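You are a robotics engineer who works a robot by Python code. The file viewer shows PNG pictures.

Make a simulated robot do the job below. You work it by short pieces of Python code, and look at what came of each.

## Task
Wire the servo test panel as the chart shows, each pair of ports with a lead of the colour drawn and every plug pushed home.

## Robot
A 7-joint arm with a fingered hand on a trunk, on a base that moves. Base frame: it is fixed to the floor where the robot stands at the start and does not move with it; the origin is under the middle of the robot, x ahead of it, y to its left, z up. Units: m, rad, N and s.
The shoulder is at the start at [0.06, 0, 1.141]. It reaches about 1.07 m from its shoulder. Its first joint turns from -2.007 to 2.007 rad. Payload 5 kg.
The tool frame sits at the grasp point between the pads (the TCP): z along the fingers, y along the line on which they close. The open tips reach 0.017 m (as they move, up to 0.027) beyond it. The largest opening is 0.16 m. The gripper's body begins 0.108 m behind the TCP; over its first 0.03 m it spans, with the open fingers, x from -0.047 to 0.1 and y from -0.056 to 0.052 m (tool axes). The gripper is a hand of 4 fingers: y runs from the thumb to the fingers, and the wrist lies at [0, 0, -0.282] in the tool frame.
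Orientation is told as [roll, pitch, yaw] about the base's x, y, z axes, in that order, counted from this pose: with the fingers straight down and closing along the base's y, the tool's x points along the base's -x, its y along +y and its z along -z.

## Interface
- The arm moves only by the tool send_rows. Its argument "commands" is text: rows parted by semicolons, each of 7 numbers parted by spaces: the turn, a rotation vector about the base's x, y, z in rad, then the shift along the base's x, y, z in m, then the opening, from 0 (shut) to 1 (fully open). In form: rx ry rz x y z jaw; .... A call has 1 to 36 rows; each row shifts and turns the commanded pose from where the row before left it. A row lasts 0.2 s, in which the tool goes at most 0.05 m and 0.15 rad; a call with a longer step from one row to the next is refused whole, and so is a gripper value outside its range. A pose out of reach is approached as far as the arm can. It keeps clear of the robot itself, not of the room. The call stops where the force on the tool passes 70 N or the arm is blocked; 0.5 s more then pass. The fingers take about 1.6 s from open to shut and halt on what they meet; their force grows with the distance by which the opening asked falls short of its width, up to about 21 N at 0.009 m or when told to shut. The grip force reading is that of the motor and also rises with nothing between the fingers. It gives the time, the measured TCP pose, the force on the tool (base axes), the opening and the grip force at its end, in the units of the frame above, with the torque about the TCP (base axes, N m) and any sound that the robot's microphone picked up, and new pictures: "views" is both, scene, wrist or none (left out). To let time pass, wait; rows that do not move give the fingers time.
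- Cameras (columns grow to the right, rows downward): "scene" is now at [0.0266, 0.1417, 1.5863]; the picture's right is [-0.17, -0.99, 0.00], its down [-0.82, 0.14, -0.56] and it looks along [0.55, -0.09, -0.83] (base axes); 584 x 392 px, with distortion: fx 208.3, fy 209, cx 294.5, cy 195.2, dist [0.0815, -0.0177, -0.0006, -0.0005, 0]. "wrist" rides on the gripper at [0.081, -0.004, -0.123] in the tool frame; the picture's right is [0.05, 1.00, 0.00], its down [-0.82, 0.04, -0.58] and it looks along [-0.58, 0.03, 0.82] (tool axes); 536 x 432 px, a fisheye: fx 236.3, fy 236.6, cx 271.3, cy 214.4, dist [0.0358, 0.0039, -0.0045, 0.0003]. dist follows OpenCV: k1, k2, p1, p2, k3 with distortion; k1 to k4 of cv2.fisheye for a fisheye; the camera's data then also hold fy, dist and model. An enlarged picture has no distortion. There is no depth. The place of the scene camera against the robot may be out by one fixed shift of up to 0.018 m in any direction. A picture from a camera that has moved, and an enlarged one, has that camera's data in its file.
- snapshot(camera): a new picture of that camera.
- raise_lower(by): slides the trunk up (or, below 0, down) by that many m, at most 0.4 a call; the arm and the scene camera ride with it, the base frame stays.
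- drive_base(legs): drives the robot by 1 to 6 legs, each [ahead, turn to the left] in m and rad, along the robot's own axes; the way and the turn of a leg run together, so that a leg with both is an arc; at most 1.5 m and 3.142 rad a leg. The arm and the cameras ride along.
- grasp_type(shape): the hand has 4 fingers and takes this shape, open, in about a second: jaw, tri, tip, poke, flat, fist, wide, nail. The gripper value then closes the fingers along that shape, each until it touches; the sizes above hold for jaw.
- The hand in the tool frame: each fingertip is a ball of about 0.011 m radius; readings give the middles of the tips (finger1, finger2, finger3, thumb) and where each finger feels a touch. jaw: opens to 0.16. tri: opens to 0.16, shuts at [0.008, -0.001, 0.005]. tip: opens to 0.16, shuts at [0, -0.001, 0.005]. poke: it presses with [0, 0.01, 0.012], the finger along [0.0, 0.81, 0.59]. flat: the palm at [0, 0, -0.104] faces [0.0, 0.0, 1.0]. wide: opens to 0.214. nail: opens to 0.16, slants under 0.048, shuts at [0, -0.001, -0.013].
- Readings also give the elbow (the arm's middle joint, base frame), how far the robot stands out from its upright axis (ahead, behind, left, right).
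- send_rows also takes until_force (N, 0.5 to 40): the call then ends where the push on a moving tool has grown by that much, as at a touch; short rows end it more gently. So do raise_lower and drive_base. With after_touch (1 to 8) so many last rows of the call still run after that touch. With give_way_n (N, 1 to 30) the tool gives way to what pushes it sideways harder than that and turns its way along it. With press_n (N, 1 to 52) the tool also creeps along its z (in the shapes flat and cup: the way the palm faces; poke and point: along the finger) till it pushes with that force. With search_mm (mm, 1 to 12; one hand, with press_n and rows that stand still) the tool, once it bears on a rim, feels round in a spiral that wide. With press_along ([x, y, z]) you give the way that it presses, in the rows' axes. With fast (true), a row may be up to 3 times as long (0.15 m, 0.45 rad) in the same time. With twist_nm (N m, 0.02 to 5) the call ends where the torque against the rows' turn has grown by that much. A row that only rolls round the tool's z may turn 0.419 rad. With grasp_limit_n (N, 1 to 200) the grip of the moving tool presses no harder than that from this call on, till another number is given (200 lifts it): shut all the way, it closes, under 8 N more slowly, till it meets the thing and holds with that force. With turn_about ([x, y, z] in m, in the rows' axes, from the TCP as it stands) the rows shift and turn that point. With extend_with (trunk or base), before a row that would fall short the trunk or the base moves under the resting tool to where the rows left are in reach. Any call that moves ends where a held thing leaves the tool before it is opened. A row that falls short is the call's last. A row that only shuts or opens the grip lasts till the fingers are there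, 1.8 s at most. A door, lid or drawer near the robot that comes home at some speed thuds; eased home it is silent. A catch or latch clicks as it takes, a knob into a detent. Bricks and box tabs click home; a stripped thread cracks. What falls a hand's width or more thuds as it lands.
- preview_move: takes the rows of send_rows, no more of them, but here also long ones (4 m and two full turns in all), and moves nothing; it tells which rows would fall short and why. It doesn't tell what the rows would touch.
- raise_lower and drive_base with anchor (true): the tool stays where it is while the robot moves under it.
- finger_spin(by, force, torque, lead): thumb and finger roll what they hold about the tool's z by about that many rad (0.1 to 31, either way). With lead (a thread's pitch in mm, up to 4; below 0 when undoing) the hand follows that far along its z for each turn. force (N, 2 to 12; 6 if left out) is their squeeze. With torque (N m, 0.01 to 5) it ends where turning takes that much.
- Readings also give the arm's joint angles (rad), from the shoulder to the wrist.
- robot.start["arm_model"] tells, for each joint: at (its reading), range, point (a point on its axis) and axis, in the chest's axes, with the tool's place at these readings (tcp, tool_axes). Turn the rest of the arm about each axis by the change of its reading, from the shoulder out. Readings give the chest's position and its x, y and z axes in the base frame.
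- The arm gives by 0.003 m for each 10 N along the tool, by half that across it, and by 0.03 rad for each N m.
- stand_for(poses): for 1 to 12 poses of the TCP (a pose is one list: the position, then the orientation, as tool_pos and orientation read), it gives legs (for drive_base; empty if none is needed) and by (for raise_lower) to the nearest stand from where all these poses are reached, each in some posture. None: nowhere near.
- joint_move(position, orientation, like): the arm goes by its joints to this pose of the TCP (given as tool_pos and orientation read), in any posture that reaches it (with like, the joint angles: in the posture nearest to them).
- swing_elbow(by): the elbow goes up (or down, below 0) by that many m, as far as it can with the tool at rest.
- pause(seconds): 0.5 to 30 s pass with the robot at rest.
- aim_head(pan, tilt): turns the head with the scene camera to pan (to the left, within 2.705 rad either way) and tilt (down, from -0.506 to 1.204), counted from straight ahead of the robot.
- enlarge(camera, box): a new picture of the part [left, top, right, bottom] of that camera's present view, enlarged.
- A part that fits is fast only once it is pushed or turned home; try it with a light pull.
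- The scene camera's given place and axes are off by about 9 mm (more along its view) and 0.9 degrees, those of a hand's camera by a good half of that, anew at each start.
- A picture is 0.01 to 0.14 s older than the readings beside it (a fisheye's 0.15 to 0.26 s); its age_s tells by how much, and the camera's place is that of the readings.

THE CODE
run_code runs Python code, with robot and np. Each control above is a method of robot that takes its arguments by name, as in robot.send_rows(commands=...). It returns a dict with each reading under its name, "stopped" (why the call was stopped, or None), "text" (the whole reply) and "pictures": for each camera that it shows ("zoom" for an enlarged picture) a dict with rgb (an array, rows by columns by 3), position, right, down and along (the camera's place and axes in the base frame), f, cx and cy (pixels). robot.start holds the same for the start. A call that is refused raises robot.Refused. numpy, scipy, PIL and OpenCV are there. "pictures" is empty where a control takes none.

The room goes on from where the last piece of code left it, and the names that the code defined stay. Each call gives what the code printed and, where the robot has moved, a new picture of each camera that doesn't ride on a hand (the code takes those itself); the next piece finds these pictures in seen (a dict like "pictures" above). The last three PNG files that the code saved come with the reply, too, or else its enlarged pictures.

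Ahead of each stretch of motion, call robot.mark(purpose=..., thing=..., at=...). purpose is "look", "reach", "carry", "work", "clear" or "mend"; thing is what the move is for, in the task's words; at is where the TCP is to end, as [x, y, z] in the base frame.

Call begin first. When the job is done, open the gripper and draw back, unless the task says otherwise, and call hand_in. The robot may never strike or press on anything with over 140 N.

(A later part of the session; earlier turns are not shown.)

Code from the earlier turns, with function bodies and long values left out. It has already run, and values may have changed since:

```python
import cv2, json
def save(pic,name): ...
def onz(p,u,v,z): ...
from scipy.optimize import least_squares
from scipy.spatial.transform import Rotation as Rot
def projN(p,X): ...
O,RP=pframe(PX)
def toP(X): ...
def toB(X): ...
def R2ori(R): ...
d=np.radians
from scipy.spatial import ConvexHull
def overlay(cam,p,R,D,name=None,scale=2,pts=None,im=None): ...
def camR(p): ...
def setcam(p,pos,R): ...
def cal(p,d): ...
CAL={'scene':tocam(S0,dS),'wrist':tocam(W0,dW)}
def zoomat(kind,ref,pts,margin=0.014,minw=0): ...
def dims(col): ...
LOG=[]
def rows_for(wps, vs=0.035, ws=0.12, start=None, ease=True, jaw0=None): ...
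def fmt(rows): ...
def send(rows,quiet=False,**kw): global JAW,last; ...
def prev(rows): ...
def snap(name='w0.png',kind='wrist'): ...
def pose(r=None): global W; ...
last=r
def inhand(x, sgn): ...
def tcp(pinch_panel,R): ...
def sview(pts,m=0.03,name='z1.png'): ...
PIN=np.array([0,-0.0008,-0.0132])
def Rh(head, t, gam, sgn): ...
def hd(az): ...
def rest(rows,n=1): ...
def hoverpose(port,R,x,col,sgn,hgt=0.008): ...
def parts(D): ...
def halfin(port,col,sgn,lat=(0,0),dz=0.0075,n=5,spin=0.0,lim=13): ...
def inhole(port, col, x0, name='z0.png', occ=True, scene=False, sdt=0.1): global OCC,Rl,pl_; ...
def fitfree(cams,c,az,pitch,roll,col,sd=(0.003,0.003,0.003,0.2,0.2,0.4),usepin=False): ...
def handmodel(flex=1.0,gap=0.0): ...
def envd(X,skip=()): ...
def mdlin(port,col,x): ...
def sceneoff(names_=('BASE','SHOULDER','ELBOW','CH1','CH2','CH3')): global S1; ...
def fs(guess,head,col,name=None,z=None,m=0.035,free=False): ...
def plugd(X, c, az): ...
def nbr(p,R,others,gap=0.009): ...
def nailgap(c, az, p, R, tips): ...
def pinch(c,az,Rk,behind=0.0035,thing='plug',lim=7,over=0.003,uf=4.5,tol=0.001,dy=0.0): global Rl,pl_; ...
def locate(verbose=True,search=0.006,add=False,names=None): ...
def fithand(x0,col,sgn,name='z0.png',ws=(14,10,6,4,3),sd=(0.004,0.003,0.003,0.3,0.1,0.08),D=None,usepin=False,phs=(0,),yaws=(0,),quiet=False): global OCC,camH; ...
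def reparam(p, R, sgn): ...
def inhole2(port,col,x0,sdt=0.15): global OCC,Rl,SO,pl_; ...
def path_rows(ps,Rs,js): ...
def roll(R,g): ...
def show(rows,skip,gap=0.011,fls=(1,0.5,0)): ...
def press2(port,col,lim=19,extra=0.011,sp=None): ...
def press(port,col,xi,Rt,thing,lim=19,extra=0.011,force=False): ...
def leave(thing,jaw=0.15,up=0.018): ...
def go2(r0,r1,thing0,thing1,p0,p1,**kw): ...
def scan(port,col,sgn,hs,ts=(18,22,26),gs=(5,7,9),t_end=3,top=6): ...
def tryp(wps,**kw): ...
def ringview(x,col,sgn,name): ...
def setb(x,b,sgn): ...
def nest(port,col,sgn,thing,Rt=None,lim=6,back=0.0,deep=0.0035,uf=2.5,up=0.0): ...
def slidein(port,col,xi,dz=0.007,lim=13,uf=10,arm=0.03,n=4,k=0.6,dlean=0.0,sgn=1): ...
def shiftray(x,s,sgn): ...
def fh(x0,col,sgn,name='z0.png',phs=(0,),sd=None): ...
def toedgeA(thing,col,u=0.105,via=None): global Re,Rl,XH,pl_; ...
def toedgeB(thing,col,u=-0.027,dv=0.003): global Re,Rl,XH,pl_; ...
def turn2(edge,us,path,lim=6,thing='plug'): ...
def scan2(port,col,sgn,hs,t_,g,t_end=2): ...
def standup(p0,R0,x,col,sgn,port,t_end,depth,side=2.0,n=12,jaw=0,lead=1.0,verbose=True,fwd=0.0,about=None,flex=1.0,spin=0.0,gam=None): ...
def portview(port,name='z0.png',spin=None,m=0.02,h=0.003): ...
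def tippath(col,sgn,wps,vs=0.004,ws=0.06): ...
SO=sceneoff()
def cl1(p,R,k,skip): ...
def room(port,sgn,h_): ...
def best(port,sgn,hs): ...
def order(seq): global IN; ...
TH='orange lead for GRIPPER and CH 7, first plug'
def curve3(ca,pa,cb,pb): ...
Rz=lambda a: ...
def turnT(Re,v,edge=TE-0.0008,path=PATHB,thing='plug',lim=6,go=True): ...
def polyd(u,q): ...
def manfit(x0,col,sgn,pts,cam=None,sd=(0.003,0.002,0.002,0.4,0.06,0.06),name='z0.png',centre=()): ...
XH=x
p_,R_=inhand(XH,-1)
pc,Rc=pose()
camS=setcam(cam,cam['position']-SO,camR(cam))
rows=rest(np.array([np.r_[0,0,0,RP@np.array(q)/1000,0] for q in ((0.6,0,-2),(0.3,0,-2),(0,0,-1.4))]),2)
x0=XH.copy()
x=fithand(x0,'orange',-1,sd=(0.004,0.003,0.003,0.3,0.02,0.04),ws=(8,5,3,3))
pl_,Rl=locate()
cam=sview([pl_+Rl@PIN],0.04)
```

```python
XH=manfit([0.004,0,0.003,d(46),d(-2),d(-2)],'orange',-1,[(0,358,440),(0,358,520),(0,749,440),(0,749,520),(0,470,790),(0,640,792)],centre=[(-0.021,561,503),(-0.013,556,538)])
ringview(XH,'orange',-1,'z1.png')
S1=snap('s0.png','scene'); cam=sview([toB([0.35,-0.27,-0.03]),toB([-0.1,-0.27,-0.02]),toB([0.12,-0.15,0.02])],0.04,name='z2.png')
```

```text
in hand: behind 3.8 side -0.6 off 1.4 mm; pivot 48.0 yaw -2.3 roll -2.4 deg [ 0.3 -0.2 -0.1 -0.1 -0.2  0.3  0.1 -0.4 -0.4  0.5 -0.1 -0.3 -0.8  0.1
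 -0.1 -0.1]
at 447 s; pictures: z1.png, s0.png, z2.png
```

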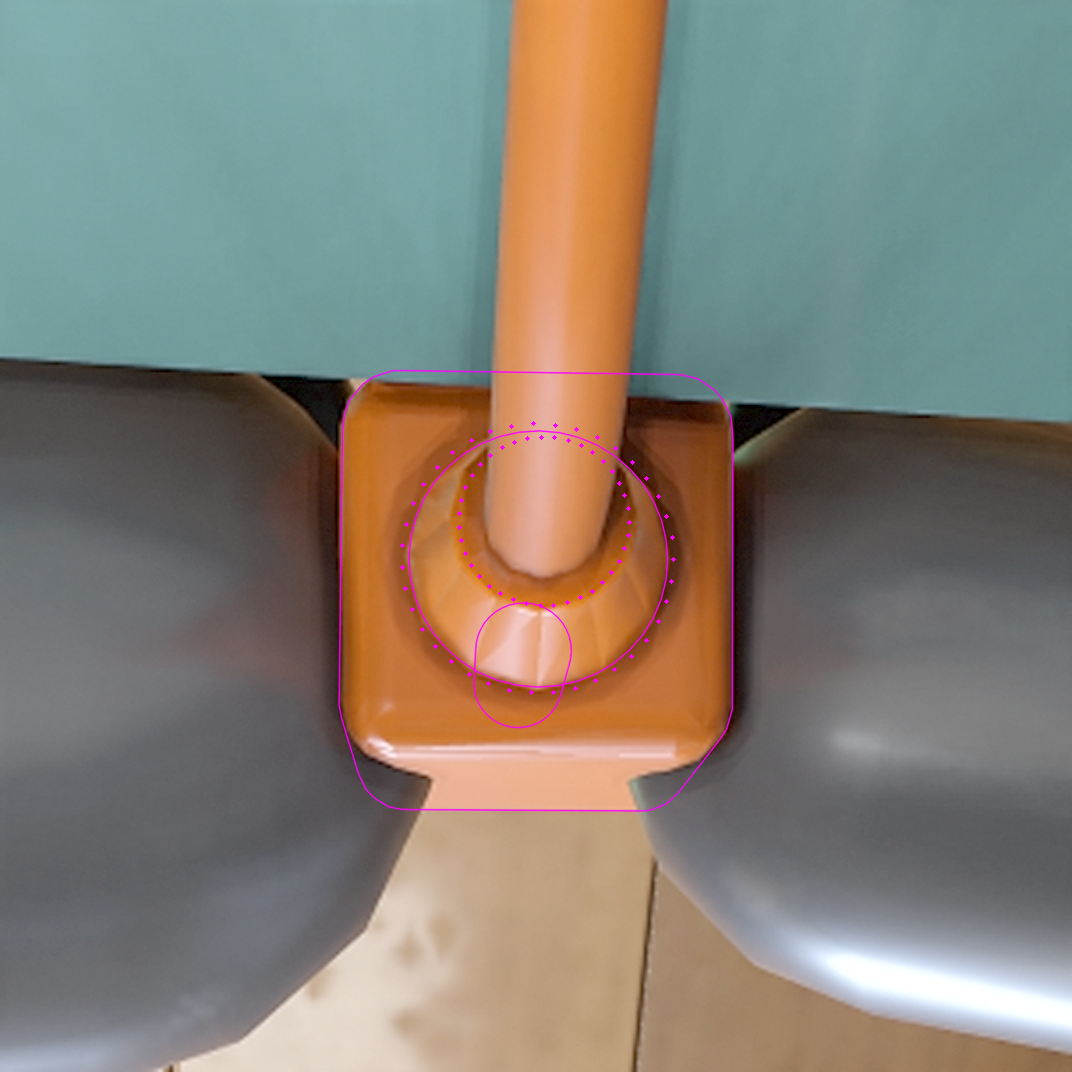

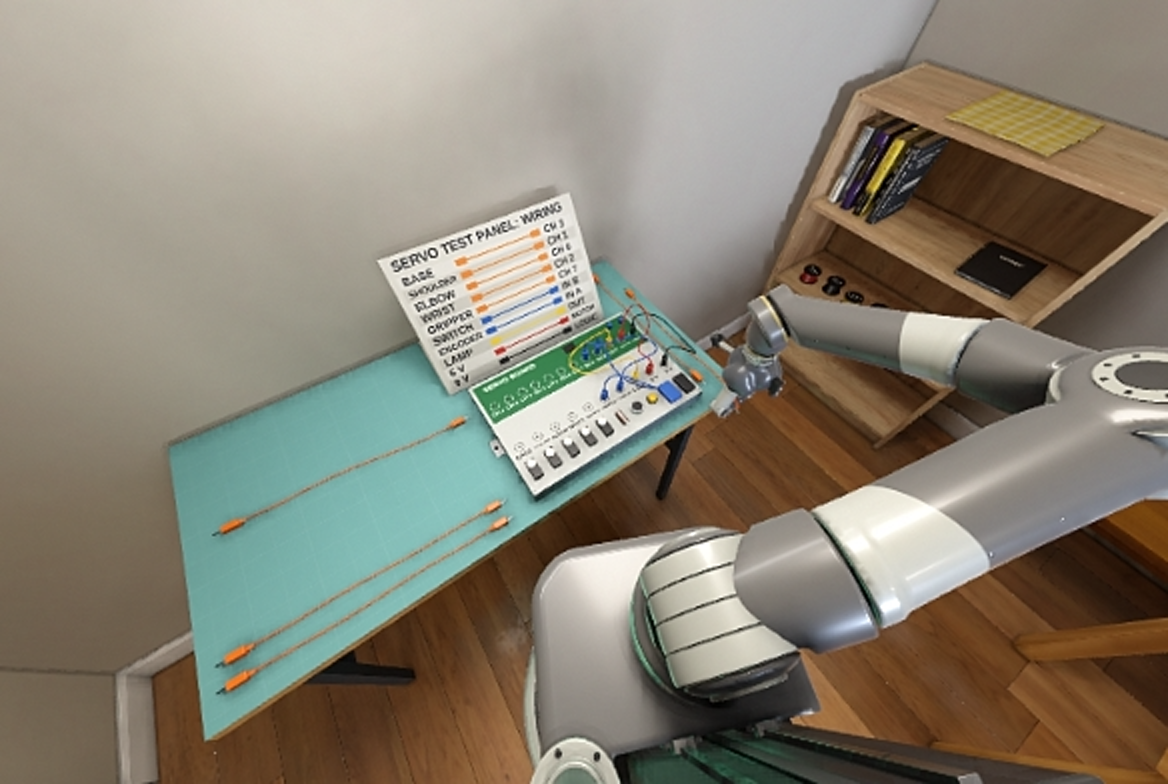

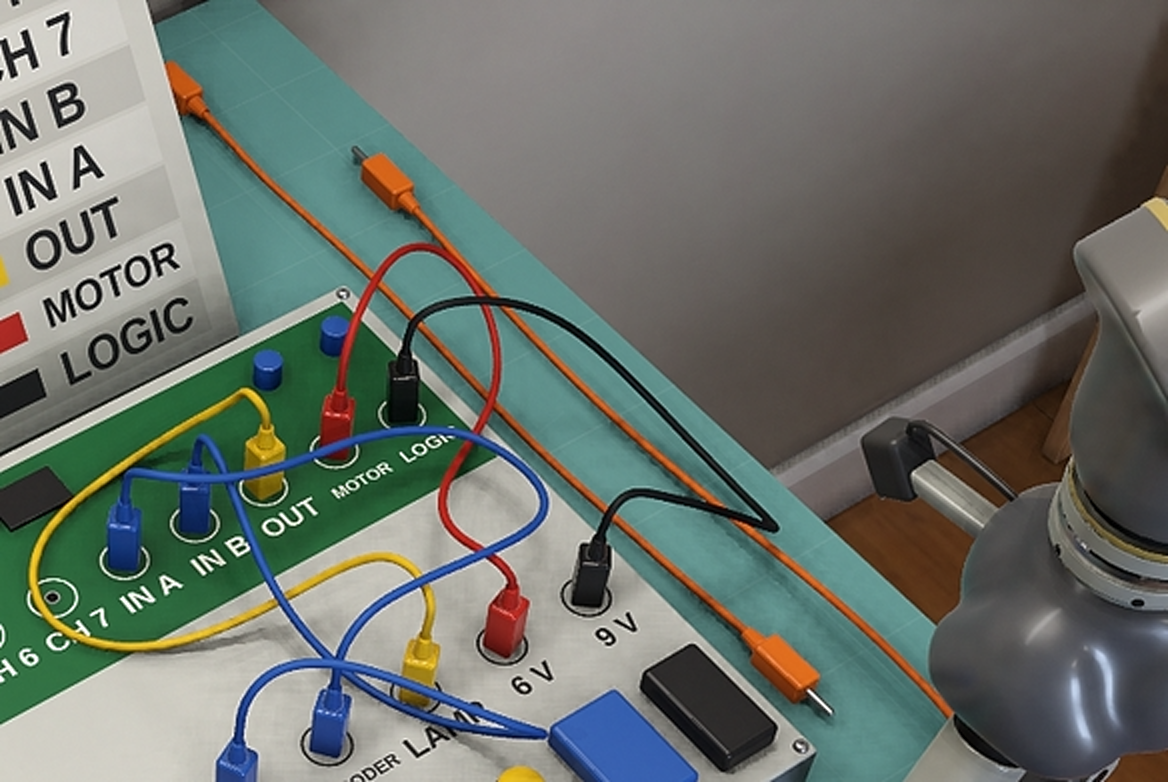

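```python
pc,Rc=pose(); pp=toP(pc+Rc@PIN); print(pp)
def wB(p,h_,t=0,g=2,sgn=-1,j=0): R=Rh(h_,t,g,sgn); return (tcp(np.array(p,float),R),R,j)
w1=[wB(pp+[-0.004,0,0.002],182),wB(pp+[-0.014,0,0.012],182),wB([-0.205,-0.276,0.0],182),wB([-0.29,-0.28,0.07],182),wB([-0.325,-0.28,0.17],182),wB([-0.30,-0.28,0.27],182)]
rows1=tryp(w1,vs=0.03)
w2=[wB([-0.22,-0.277,0.345],195),wB([-0.12,-0.27,0.41],225),wB([-0.09,-0.20,0.465],265),wB([-0.08,-0.02,0.465],330),wB([-0.02,0.15,0.45],385),wB([0.04,0.18,0.42],410)]
def prevw(wps,start=None):
    p,R=start or pose(); rows=[]
    for p1,R1,j in wps: rows.append(np.r_[Rot.from_matrix(R1@R.T).as_rotvec(),p1-p,j]); p,R=p1,R1
    print(robot.preview_move(commands=fmt(np.array(rows)))['text'][:900])
prevw(w1+w2)
```

```text
[-0.14871891 -0.27387033 -0.04320433]
18 every row is in reach

every row is in reach
fingertips at the last pose, as now bent (base frame): [[0.513, 0.026, 1.263], [0.601, 0.018, 1.275], [0.538, 0.081, 1.263], [0.628, 0.006, 1.277]]
at 447 s; pictures: scene
```

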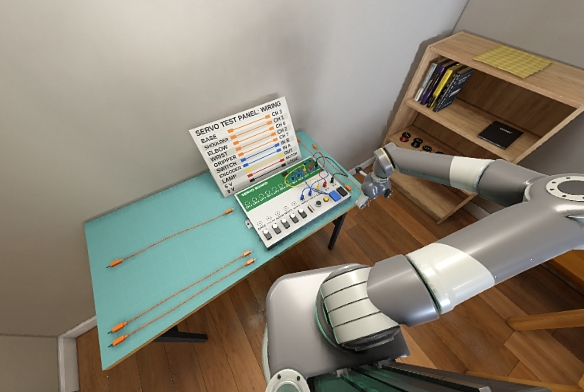

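```python
w1=w1[:4]+[wB([-0.322,-0.28,0.15],182)]
rows=rest(rows_for(w1,vs=0.028),1); robot.mark(purpose='carry',thing=TH,at=list(hoverpose('CH7',Rh(60,22,9,-1),XH,'orange',-1,0.014))); send(rows,grasp_limit_n=8)
S1=snap('s0.png','scene'); cam=sview([toB([0.15,-0.27,-0.03]),toB([-0.2,-0.27,0.0]),toB([0.0,-0.15,0.02])],0.04,name='z2.png'); W=snap('w0.png')
```

```text
stop:  | t 449.7 TCP [-0.3192 -0.2795  0.1361] F [0.1 0.3 0.5] M [-0.02 -0.   -0.02] gap 0.0051 grip 8.1 q [ 1.96  0.43  1.19  2.13 -0.82  1.02  0.39]
   touch: [-, [-0.0014, 0.0046, -0.01], -, [-0.0008, -0.0072, -0.0104]]
at 450 s; pictures: scene, s0.png, z2.png, w0.png
```

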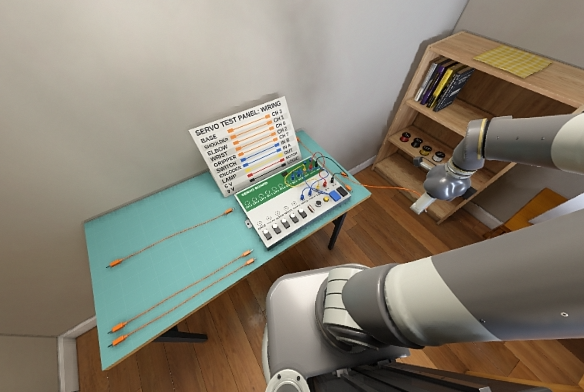

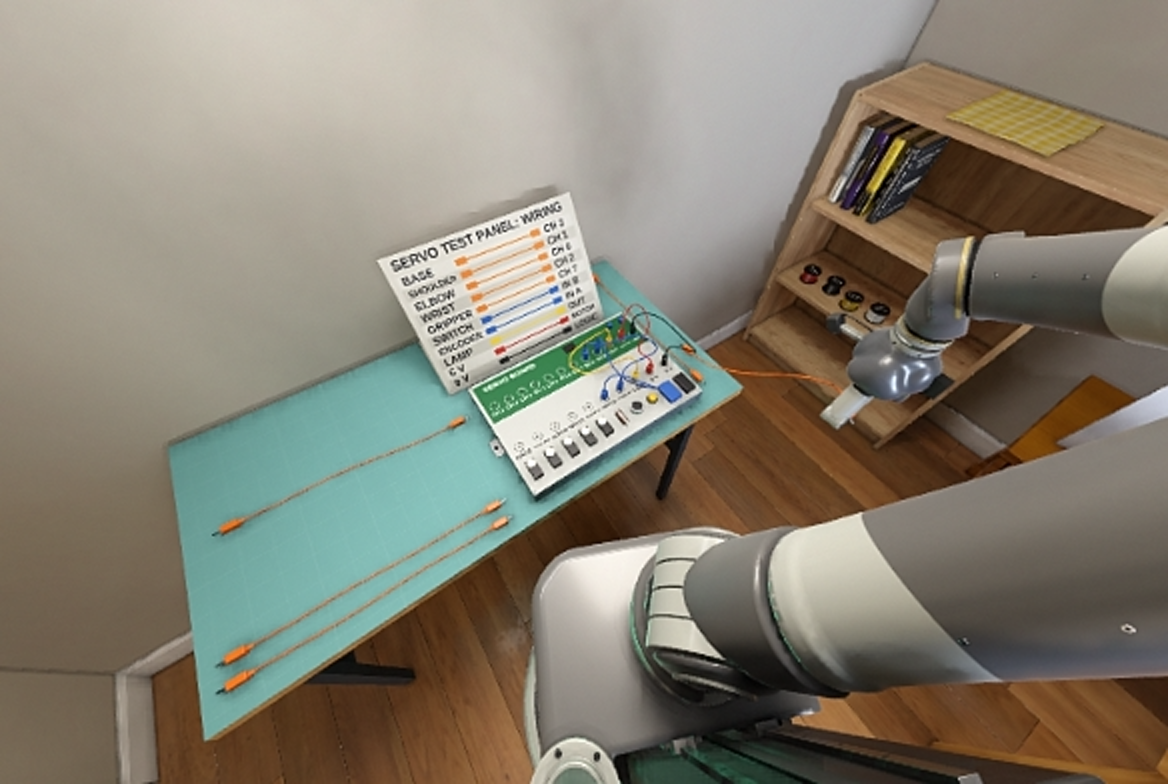

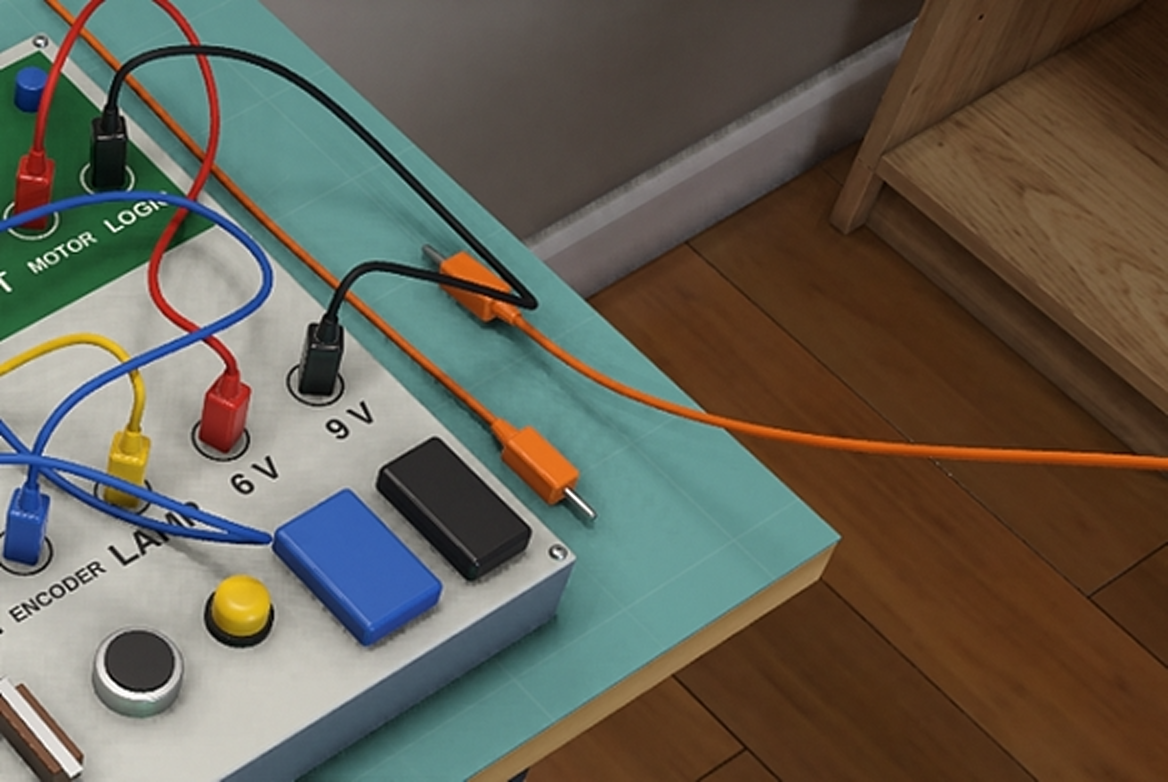

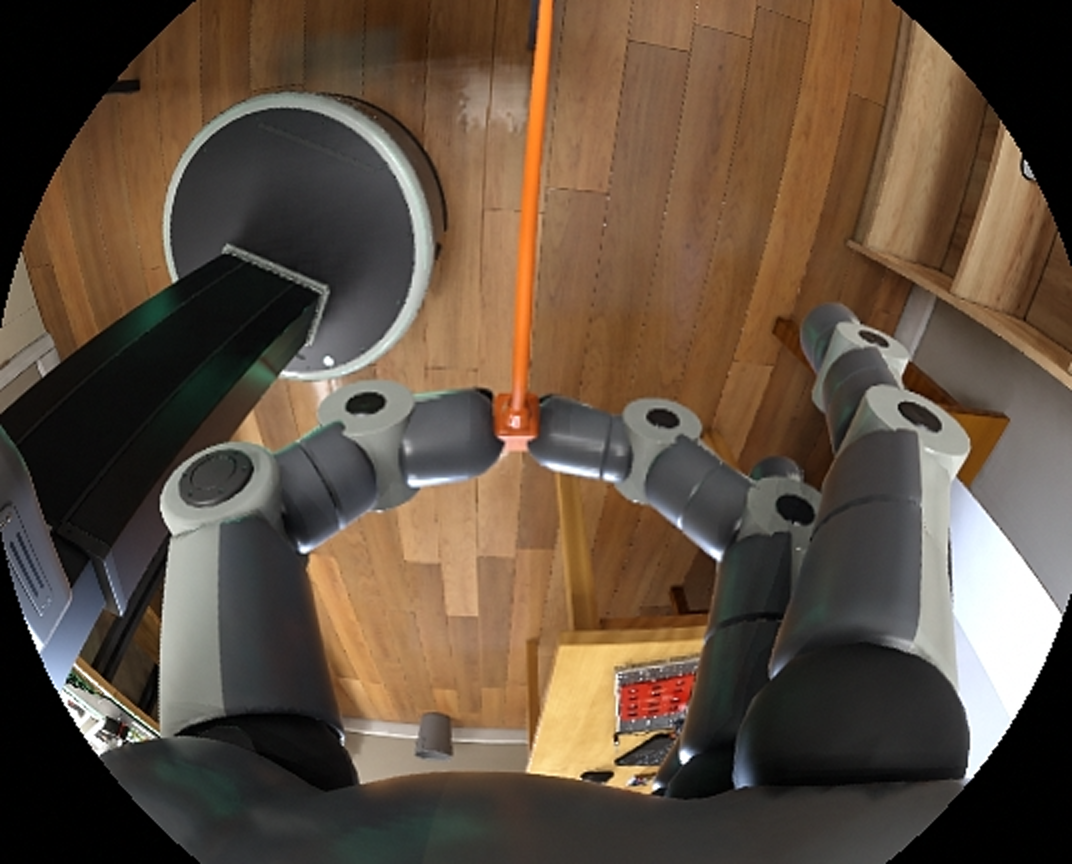

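```python
def handview(name='z2.png',x=None,sgn=-1,col='orange'):
    global camH
    pc,Rc=pose(); p,R=inhand(XH if x is None else x,sgn); p=pc+Rc@p; R=Rc@R
    camH=cal(zoomat('wrist',W,[p+R[:,0]*0.024,p-R[:,0]*0.014],0.013),CAL['wrist']); save(cv2.resize(camH['rgb'],None,fx=2,fy=2,interpolation=cv2.INTER_CUBIC),name)
handview(); print(last['fingertips'])
fs(toB([0.02,-0.278,-0.03]),0,'orange',name='z1.png')
```

```text
[[0.0299, 0.0951, 0.0034], [-0.0002, 0.0117, -0.0123], [-0.0302, 0.0955, 0.0039], [0.0, -0.0165, -0.0143]]
orange at [  17.9 -279.8  -30. ] heading 5.6 pitch 0.0 roll 0.0 n 53 score 44
at 450 s; pictures: z2.png, z1.png
```

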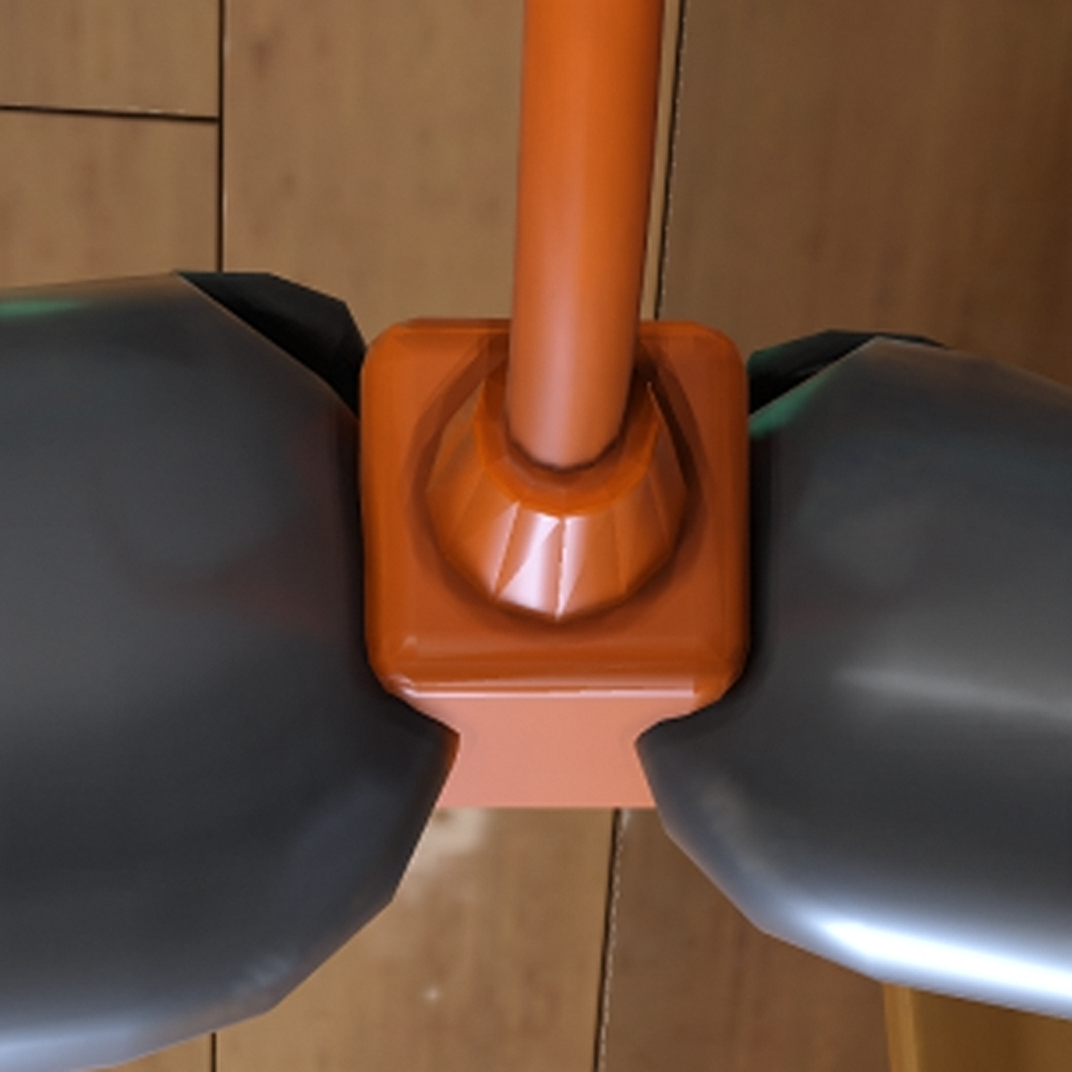

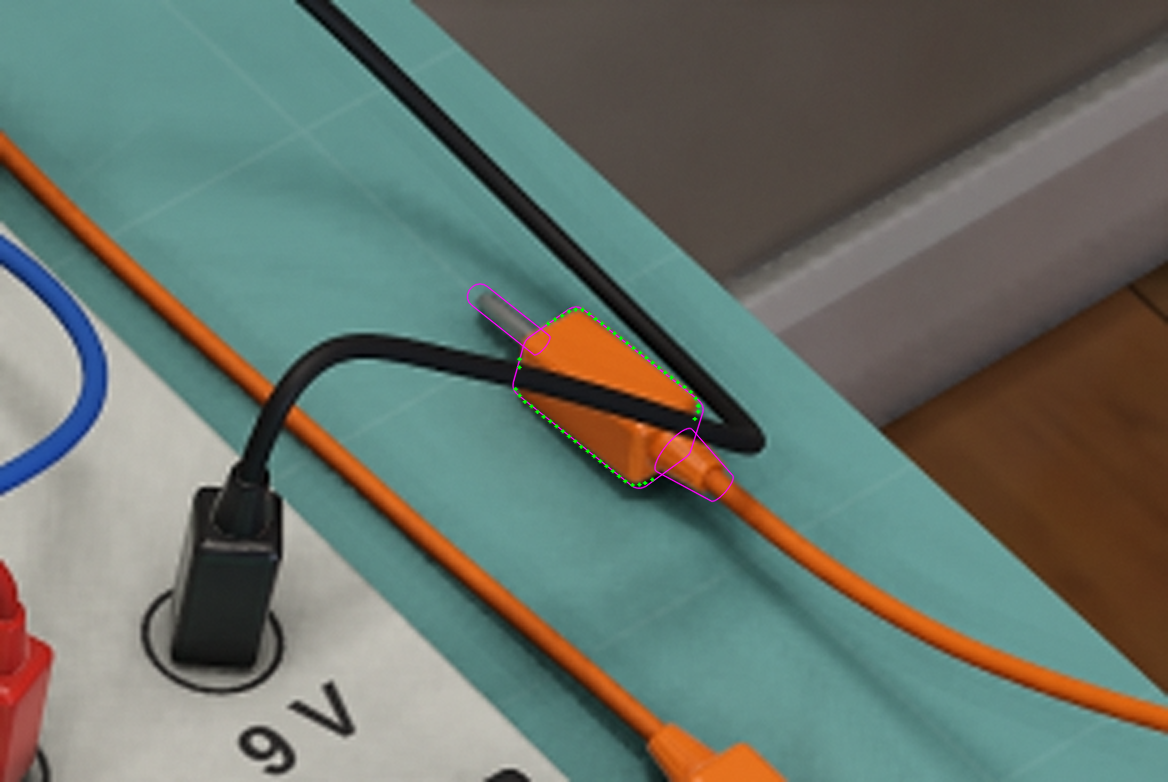

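```python
w2=[wB([-0.318,-0.28,0.22],182),wB([-0.295,-0.28,0.285],184),wB([-0.21,-0.28,0.335],200),wB([-0.12,-0.28,0.365],225),wB([-0.09,-0.275,0.405],250),wB([-0.085,-0.22,0.46],280),wB([-0.08,-0.03,0.468],340,g=4),wB([-0.025,0.135,0.46],390,g=5),wB([0.04,0.18,0.44],410,g=6)]
rows=rows_for(w2,vs=0.028,ws=0.135); print(len(rows),(np.linalg.norm(rows[:,3:6],axis=1)*1000).round(0),rows[:,2].round(2)); prevw(w2)
```

```text
39 [10. 21. 27. 27. 29. 26. 24. 28. 30. 28. 30. 30. 24. 17. 16. 15. 15. 20.
 23. 21. 18. 20. 23. 25. 26. 26. 26. 25. 25. 26. 27. 27. 27. 26. 24. 24.
 28. 23. 11.] [0.   0.   0.   0.01 0.01 0.01 0.07 0.08 0.08 0.09 0.12 0.12 0.12 0.13
 0.13 0.13 0.13 0.13 0.13 0.13 0.13 0.13 0.13 0.13 0.13 0.13 0.13 0.13
 0.13 0.13 0.13 0.13 0.13 0.13 0.13 0.12 0.12 0.09 0.04]
every row is in reach
fingertips at the last pose, as now bent (base frame): [[0.51, 0.024, 1.291], [0.599, 0.016, 1.298], [0.535, 0.079, 1.29], [0.626, 0.004, 1.297]]
at 450 s; pictures: scene
```

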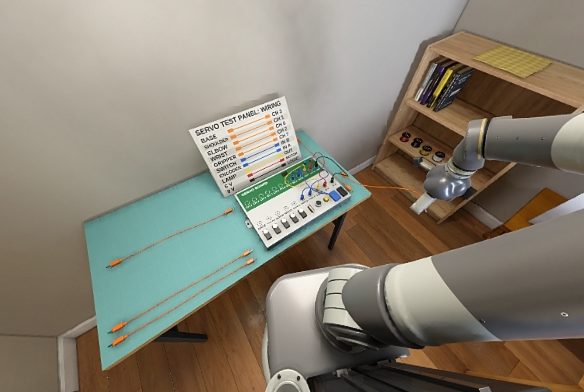

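```python
wa=[wB([-0.318,-0.28,0.22],182),wB([-0.295,-0.28,0.285],190),wB([-0.21,-0.28,0.335],210),wB([-0.12,-0.28,0.365],232),wB([-0.09,-0.277,0.405],248),wB([-0.086,-0.265,0.45],262)]
rows=rest(rows_for(wa,vs=0.028,ws=0.135),1); send(rows,grasp_limit_n=8)
S1=snap('s0.png','scene'); cam=sview([toB([-0.08,-0.27,0.15]),toB([-0.12,-0.27,-0.03]),toB([0.05,-0.2,0.02])],0.04,name='z1.png'); handview()
```

```text
stop:  | t 454.1 TCP [-0.0858 -0.2659  0.4389] F [-0.3  0.3 -0.7] M [-0.    0.02  0.07] gap 0.005 grip 7.9 q [ 1.21  0.36  1.    1.26 -0.96  2.03 -1.23]
   touch: [-, [-0.0007, 0.0049, -0.0104], -, [-0.0012, -0.007, -0.0103]]
at 455 s; pictures: scene, s0.png, z1.png, z2.png
```

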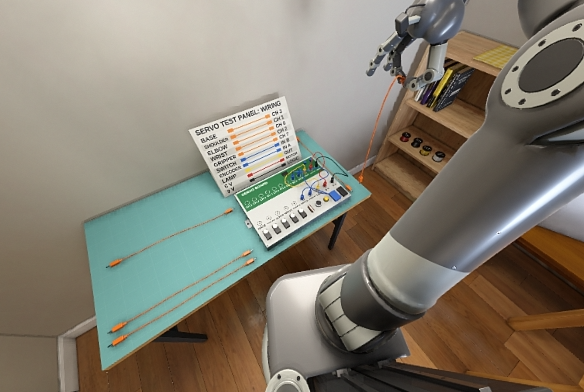

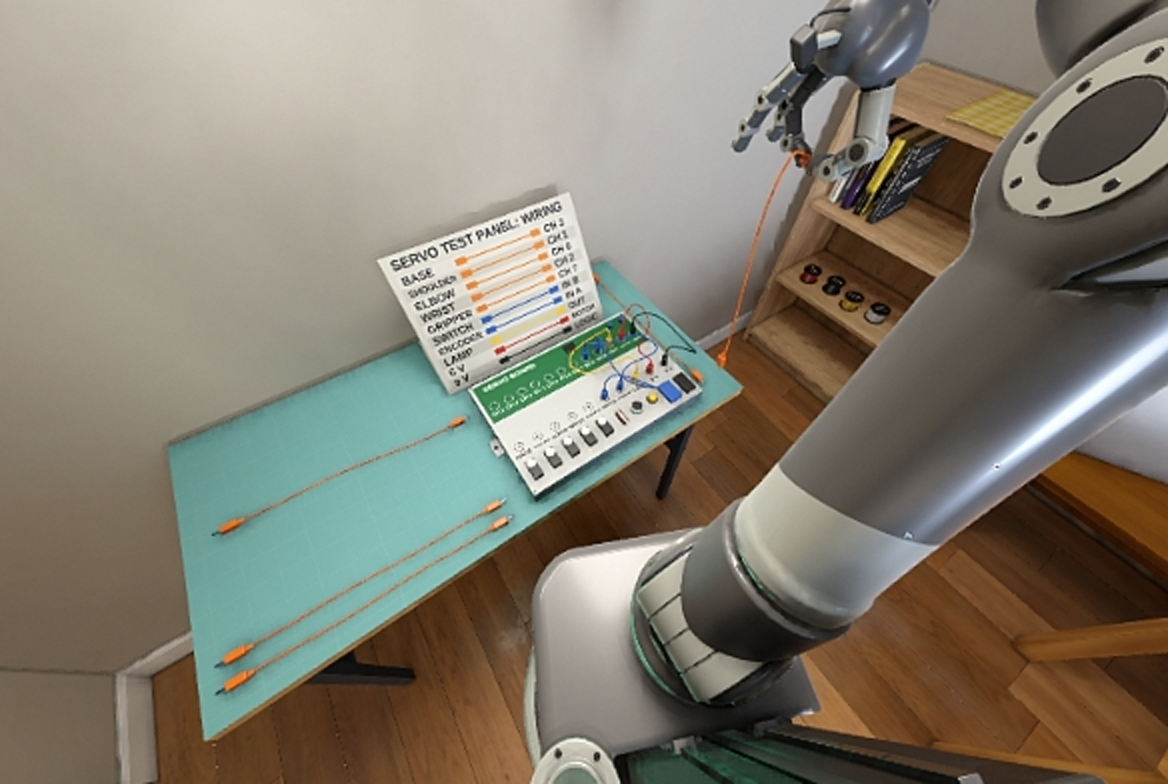

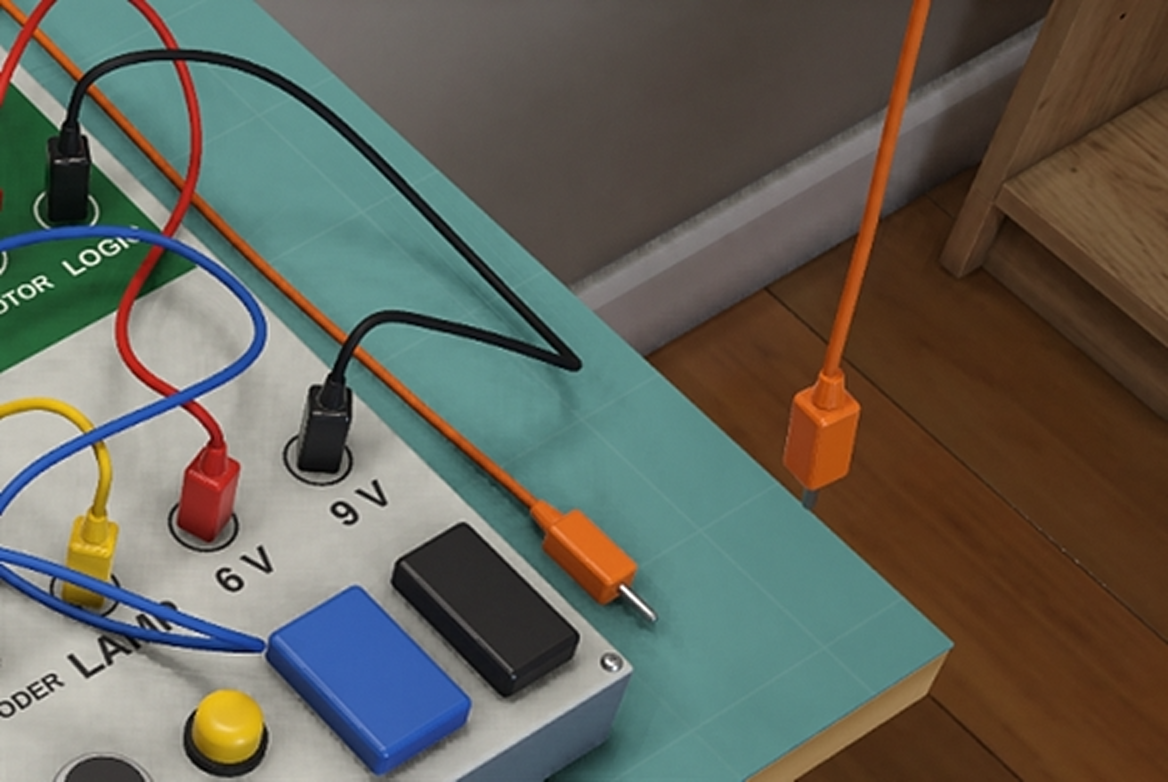

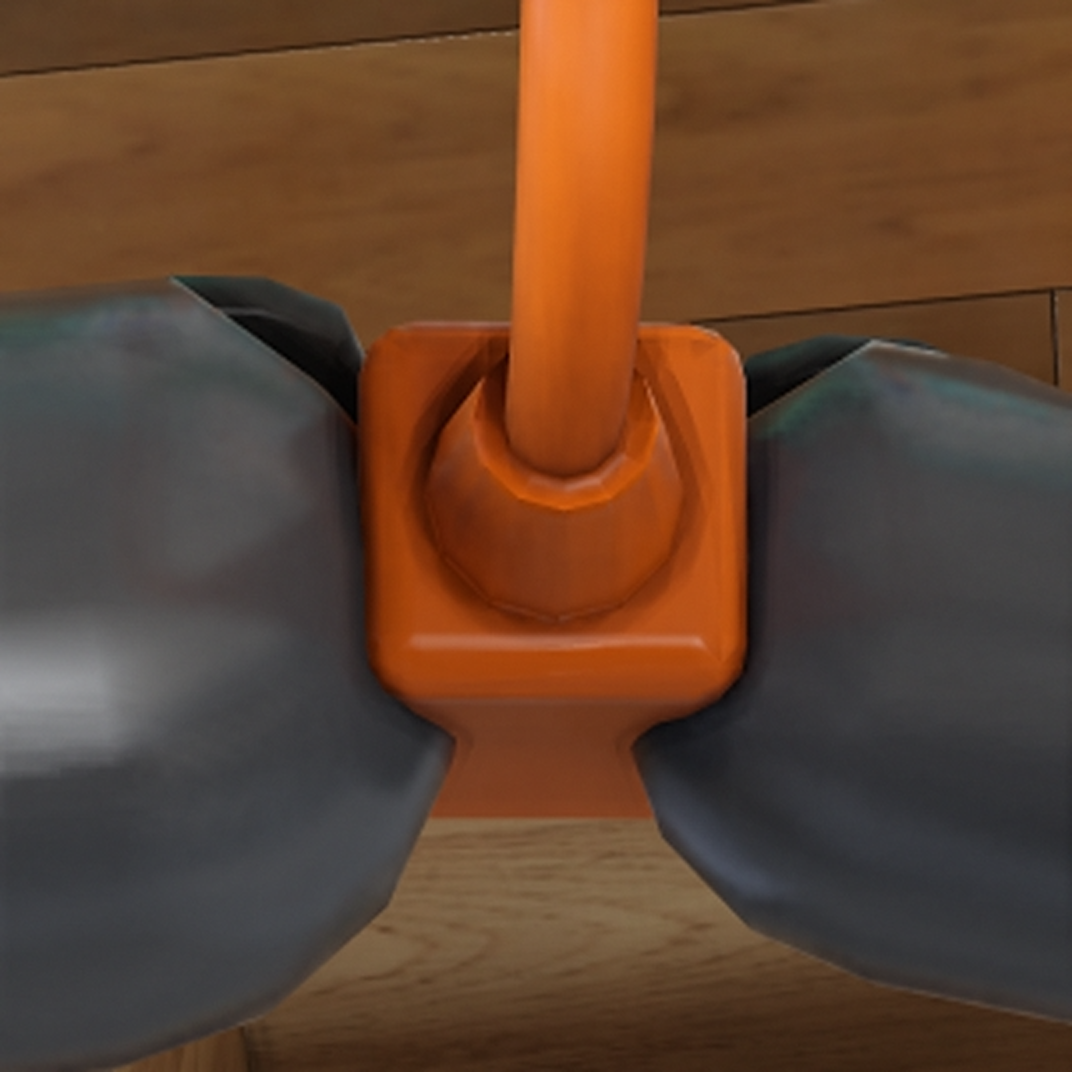

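```python
camS=setcam(cam,cam['position']-SO,camR(cam)); pc,Rc=pose(); pp=toP(pc+Rc@PIN); print(pp)
for w_ in (0.03,0.04,0.05,0.06,0.07): print(w_,(toP(onz(camS,808/2,505/2,toB([0,0,w_])[2]))*1000).round(0))
W=snap('w0.png')
XH=manfit([0.004,0,0.0015,d(42),d(-2),d(-2)],'orange',-1,[(0,359,400),(0,360,480),(0,746,400),(0,747,480),(0,450,817),(0,630,818),(0,430,322),(0,670,323)],centre=[(-0.021,567,420),(-0.013,557,490)])
scan('CH7','orange',-1,(50,55,60,65,70),ts=(22,26,30),gs=(7,9,11))
```

```text
[-0.08751646 -0.26593025  0.45135016]
0.03 [-101. -263.   30.]
0.04 [-105. -256.   40.]
0.05 [-110. -248.   50.]
0.06 [-114. -240.   60.]
0.07 [-118. -233.   70.]
in hand: behind 5.4 side -0.2 off 2.4 mm; pivot 41.7 yaw -2.7 roll -3.3 deg [ 1.3  0.7  1.   0.7 -1.  -0.1 -1.8 -1.5 -0.1  1.3 -0.2  1.   0.5 -0.1
  0.4 -0.  -0.2 -0.4]
(70, 30, 11, [('outer+1/SWITCH', 5.3), ('nail/INA', 7.1)])
(65, 30, 11, [('nail/INA', 4.7), ('thumb/INA', 5.5)])
(65, 30, 9, [('outer+1/SWITCH', 3.7), ('outer-1/panel', 4.3)])
(65, 26, 11, [('nail/INA', 3.2), ('outer+1/SWITCH', 3.4)])
(70, 26, 11, [('outer+1/SWITCH', 2.5), ('thumb/INA', 5.4)])
(60, 30, 11, [('nail/INA', 2.4), ('thumb/INA', 3.6)])
at 458 s; pictures: w0.png, z0.png
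```

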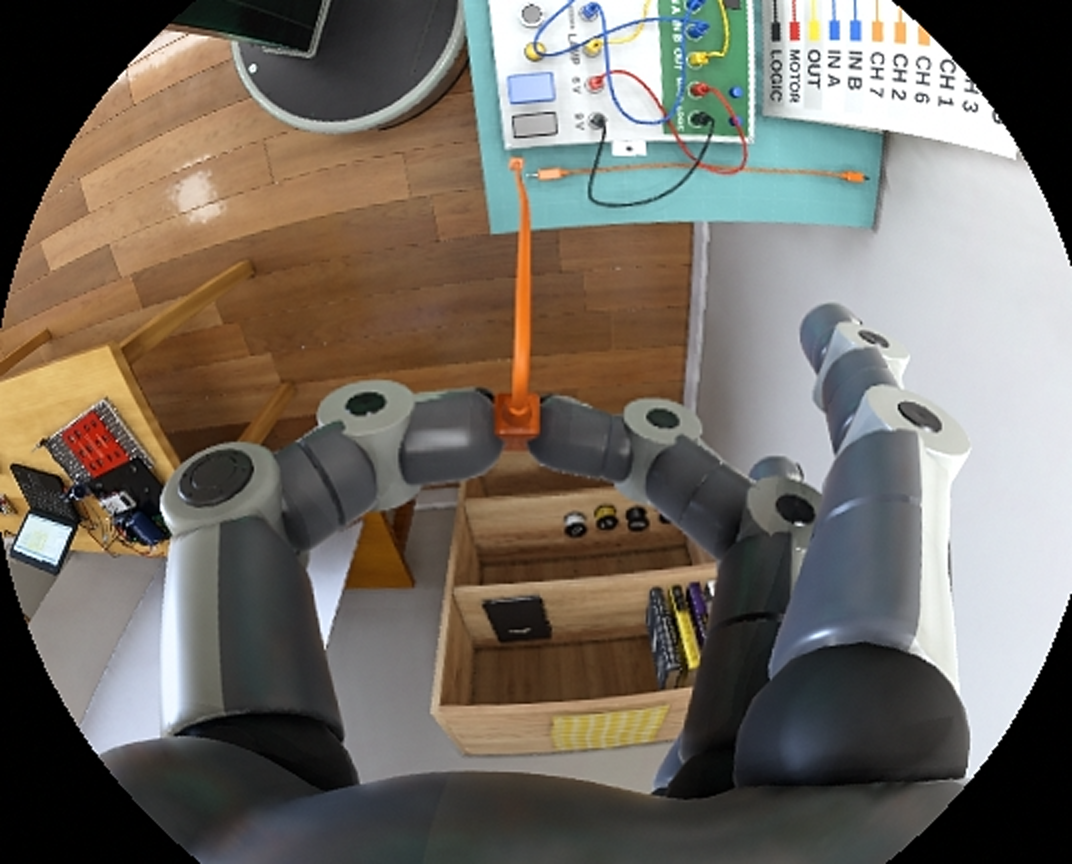

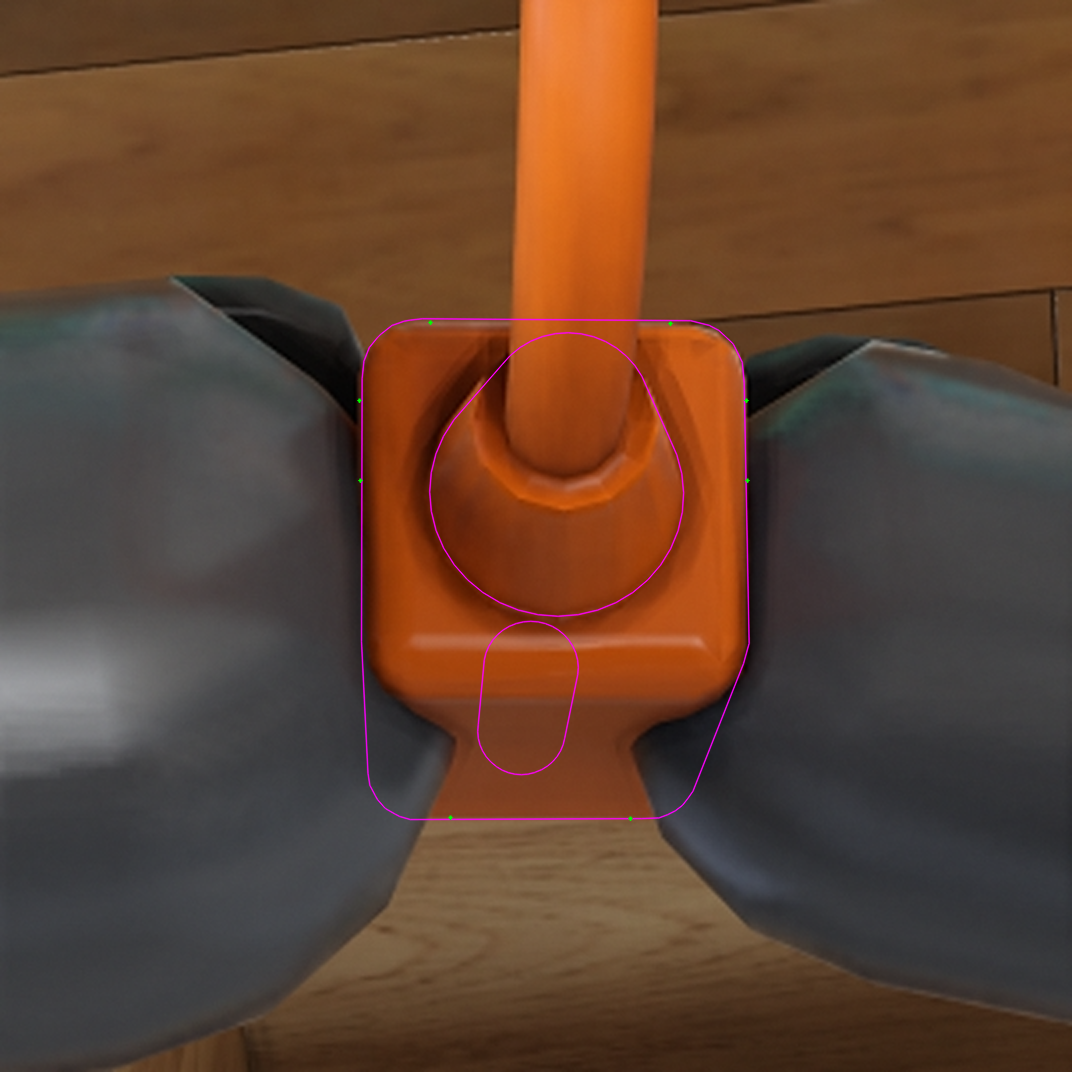

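```python
def shaped(rows,k=3):
    z=np.zeros((k,6)); r=(np.r_[rows[:,:6],z]+np.r_[z,rows[:,:6]])/2; return np.c_[r,np.r_[rows[:,6],[rows[-1,6]]*k]]
wb=[wB([-0.088,-0.21,0.468],280),wB([-0.085,-0.04,0.468],335,g=3),wB([-0.03,0.12,0.46],385,g=5),wB([0.062,0.19,0.42],412,g=6)]
rows=shaped(rows_for(wb,vs=0.03,ws=0.14)); rows=rest(rows,1); print(len(rows)); prev(rows)
r=robot.preview_move(commands=fmt(rows))
if r['text'].startswith('every'):
    send(rows,grasp_limit_n=8)
    S1=snap('s0.png','scene'); W=snap('w0.png')
```

```text
26
every row is in reach
fingertips at the last pose, as now bent (base frame): [[0.53, 0.037, 1.27], [0.619, 0.032, 1.277], [0.553, 0.092, 1.269], [0.646, 0.021, 1.275]]
stop:  | t 463.6 TCP [0.0608 0.1919 0.4054] F [ 0.6  0.4 -0.2] M [-0.   -0.01  0.  ] gap 0.005 grip 7.4 q [ 0.34  0.25  1.    1.46 -0.77  1.97 -2.9 ]
   touch: [-, [-0.0012, 0.0055, -0.01], -, [-0.0014, -0.0073, -0.0105]]
at 464 s; pictures: scene, s0.png, w0.png
```

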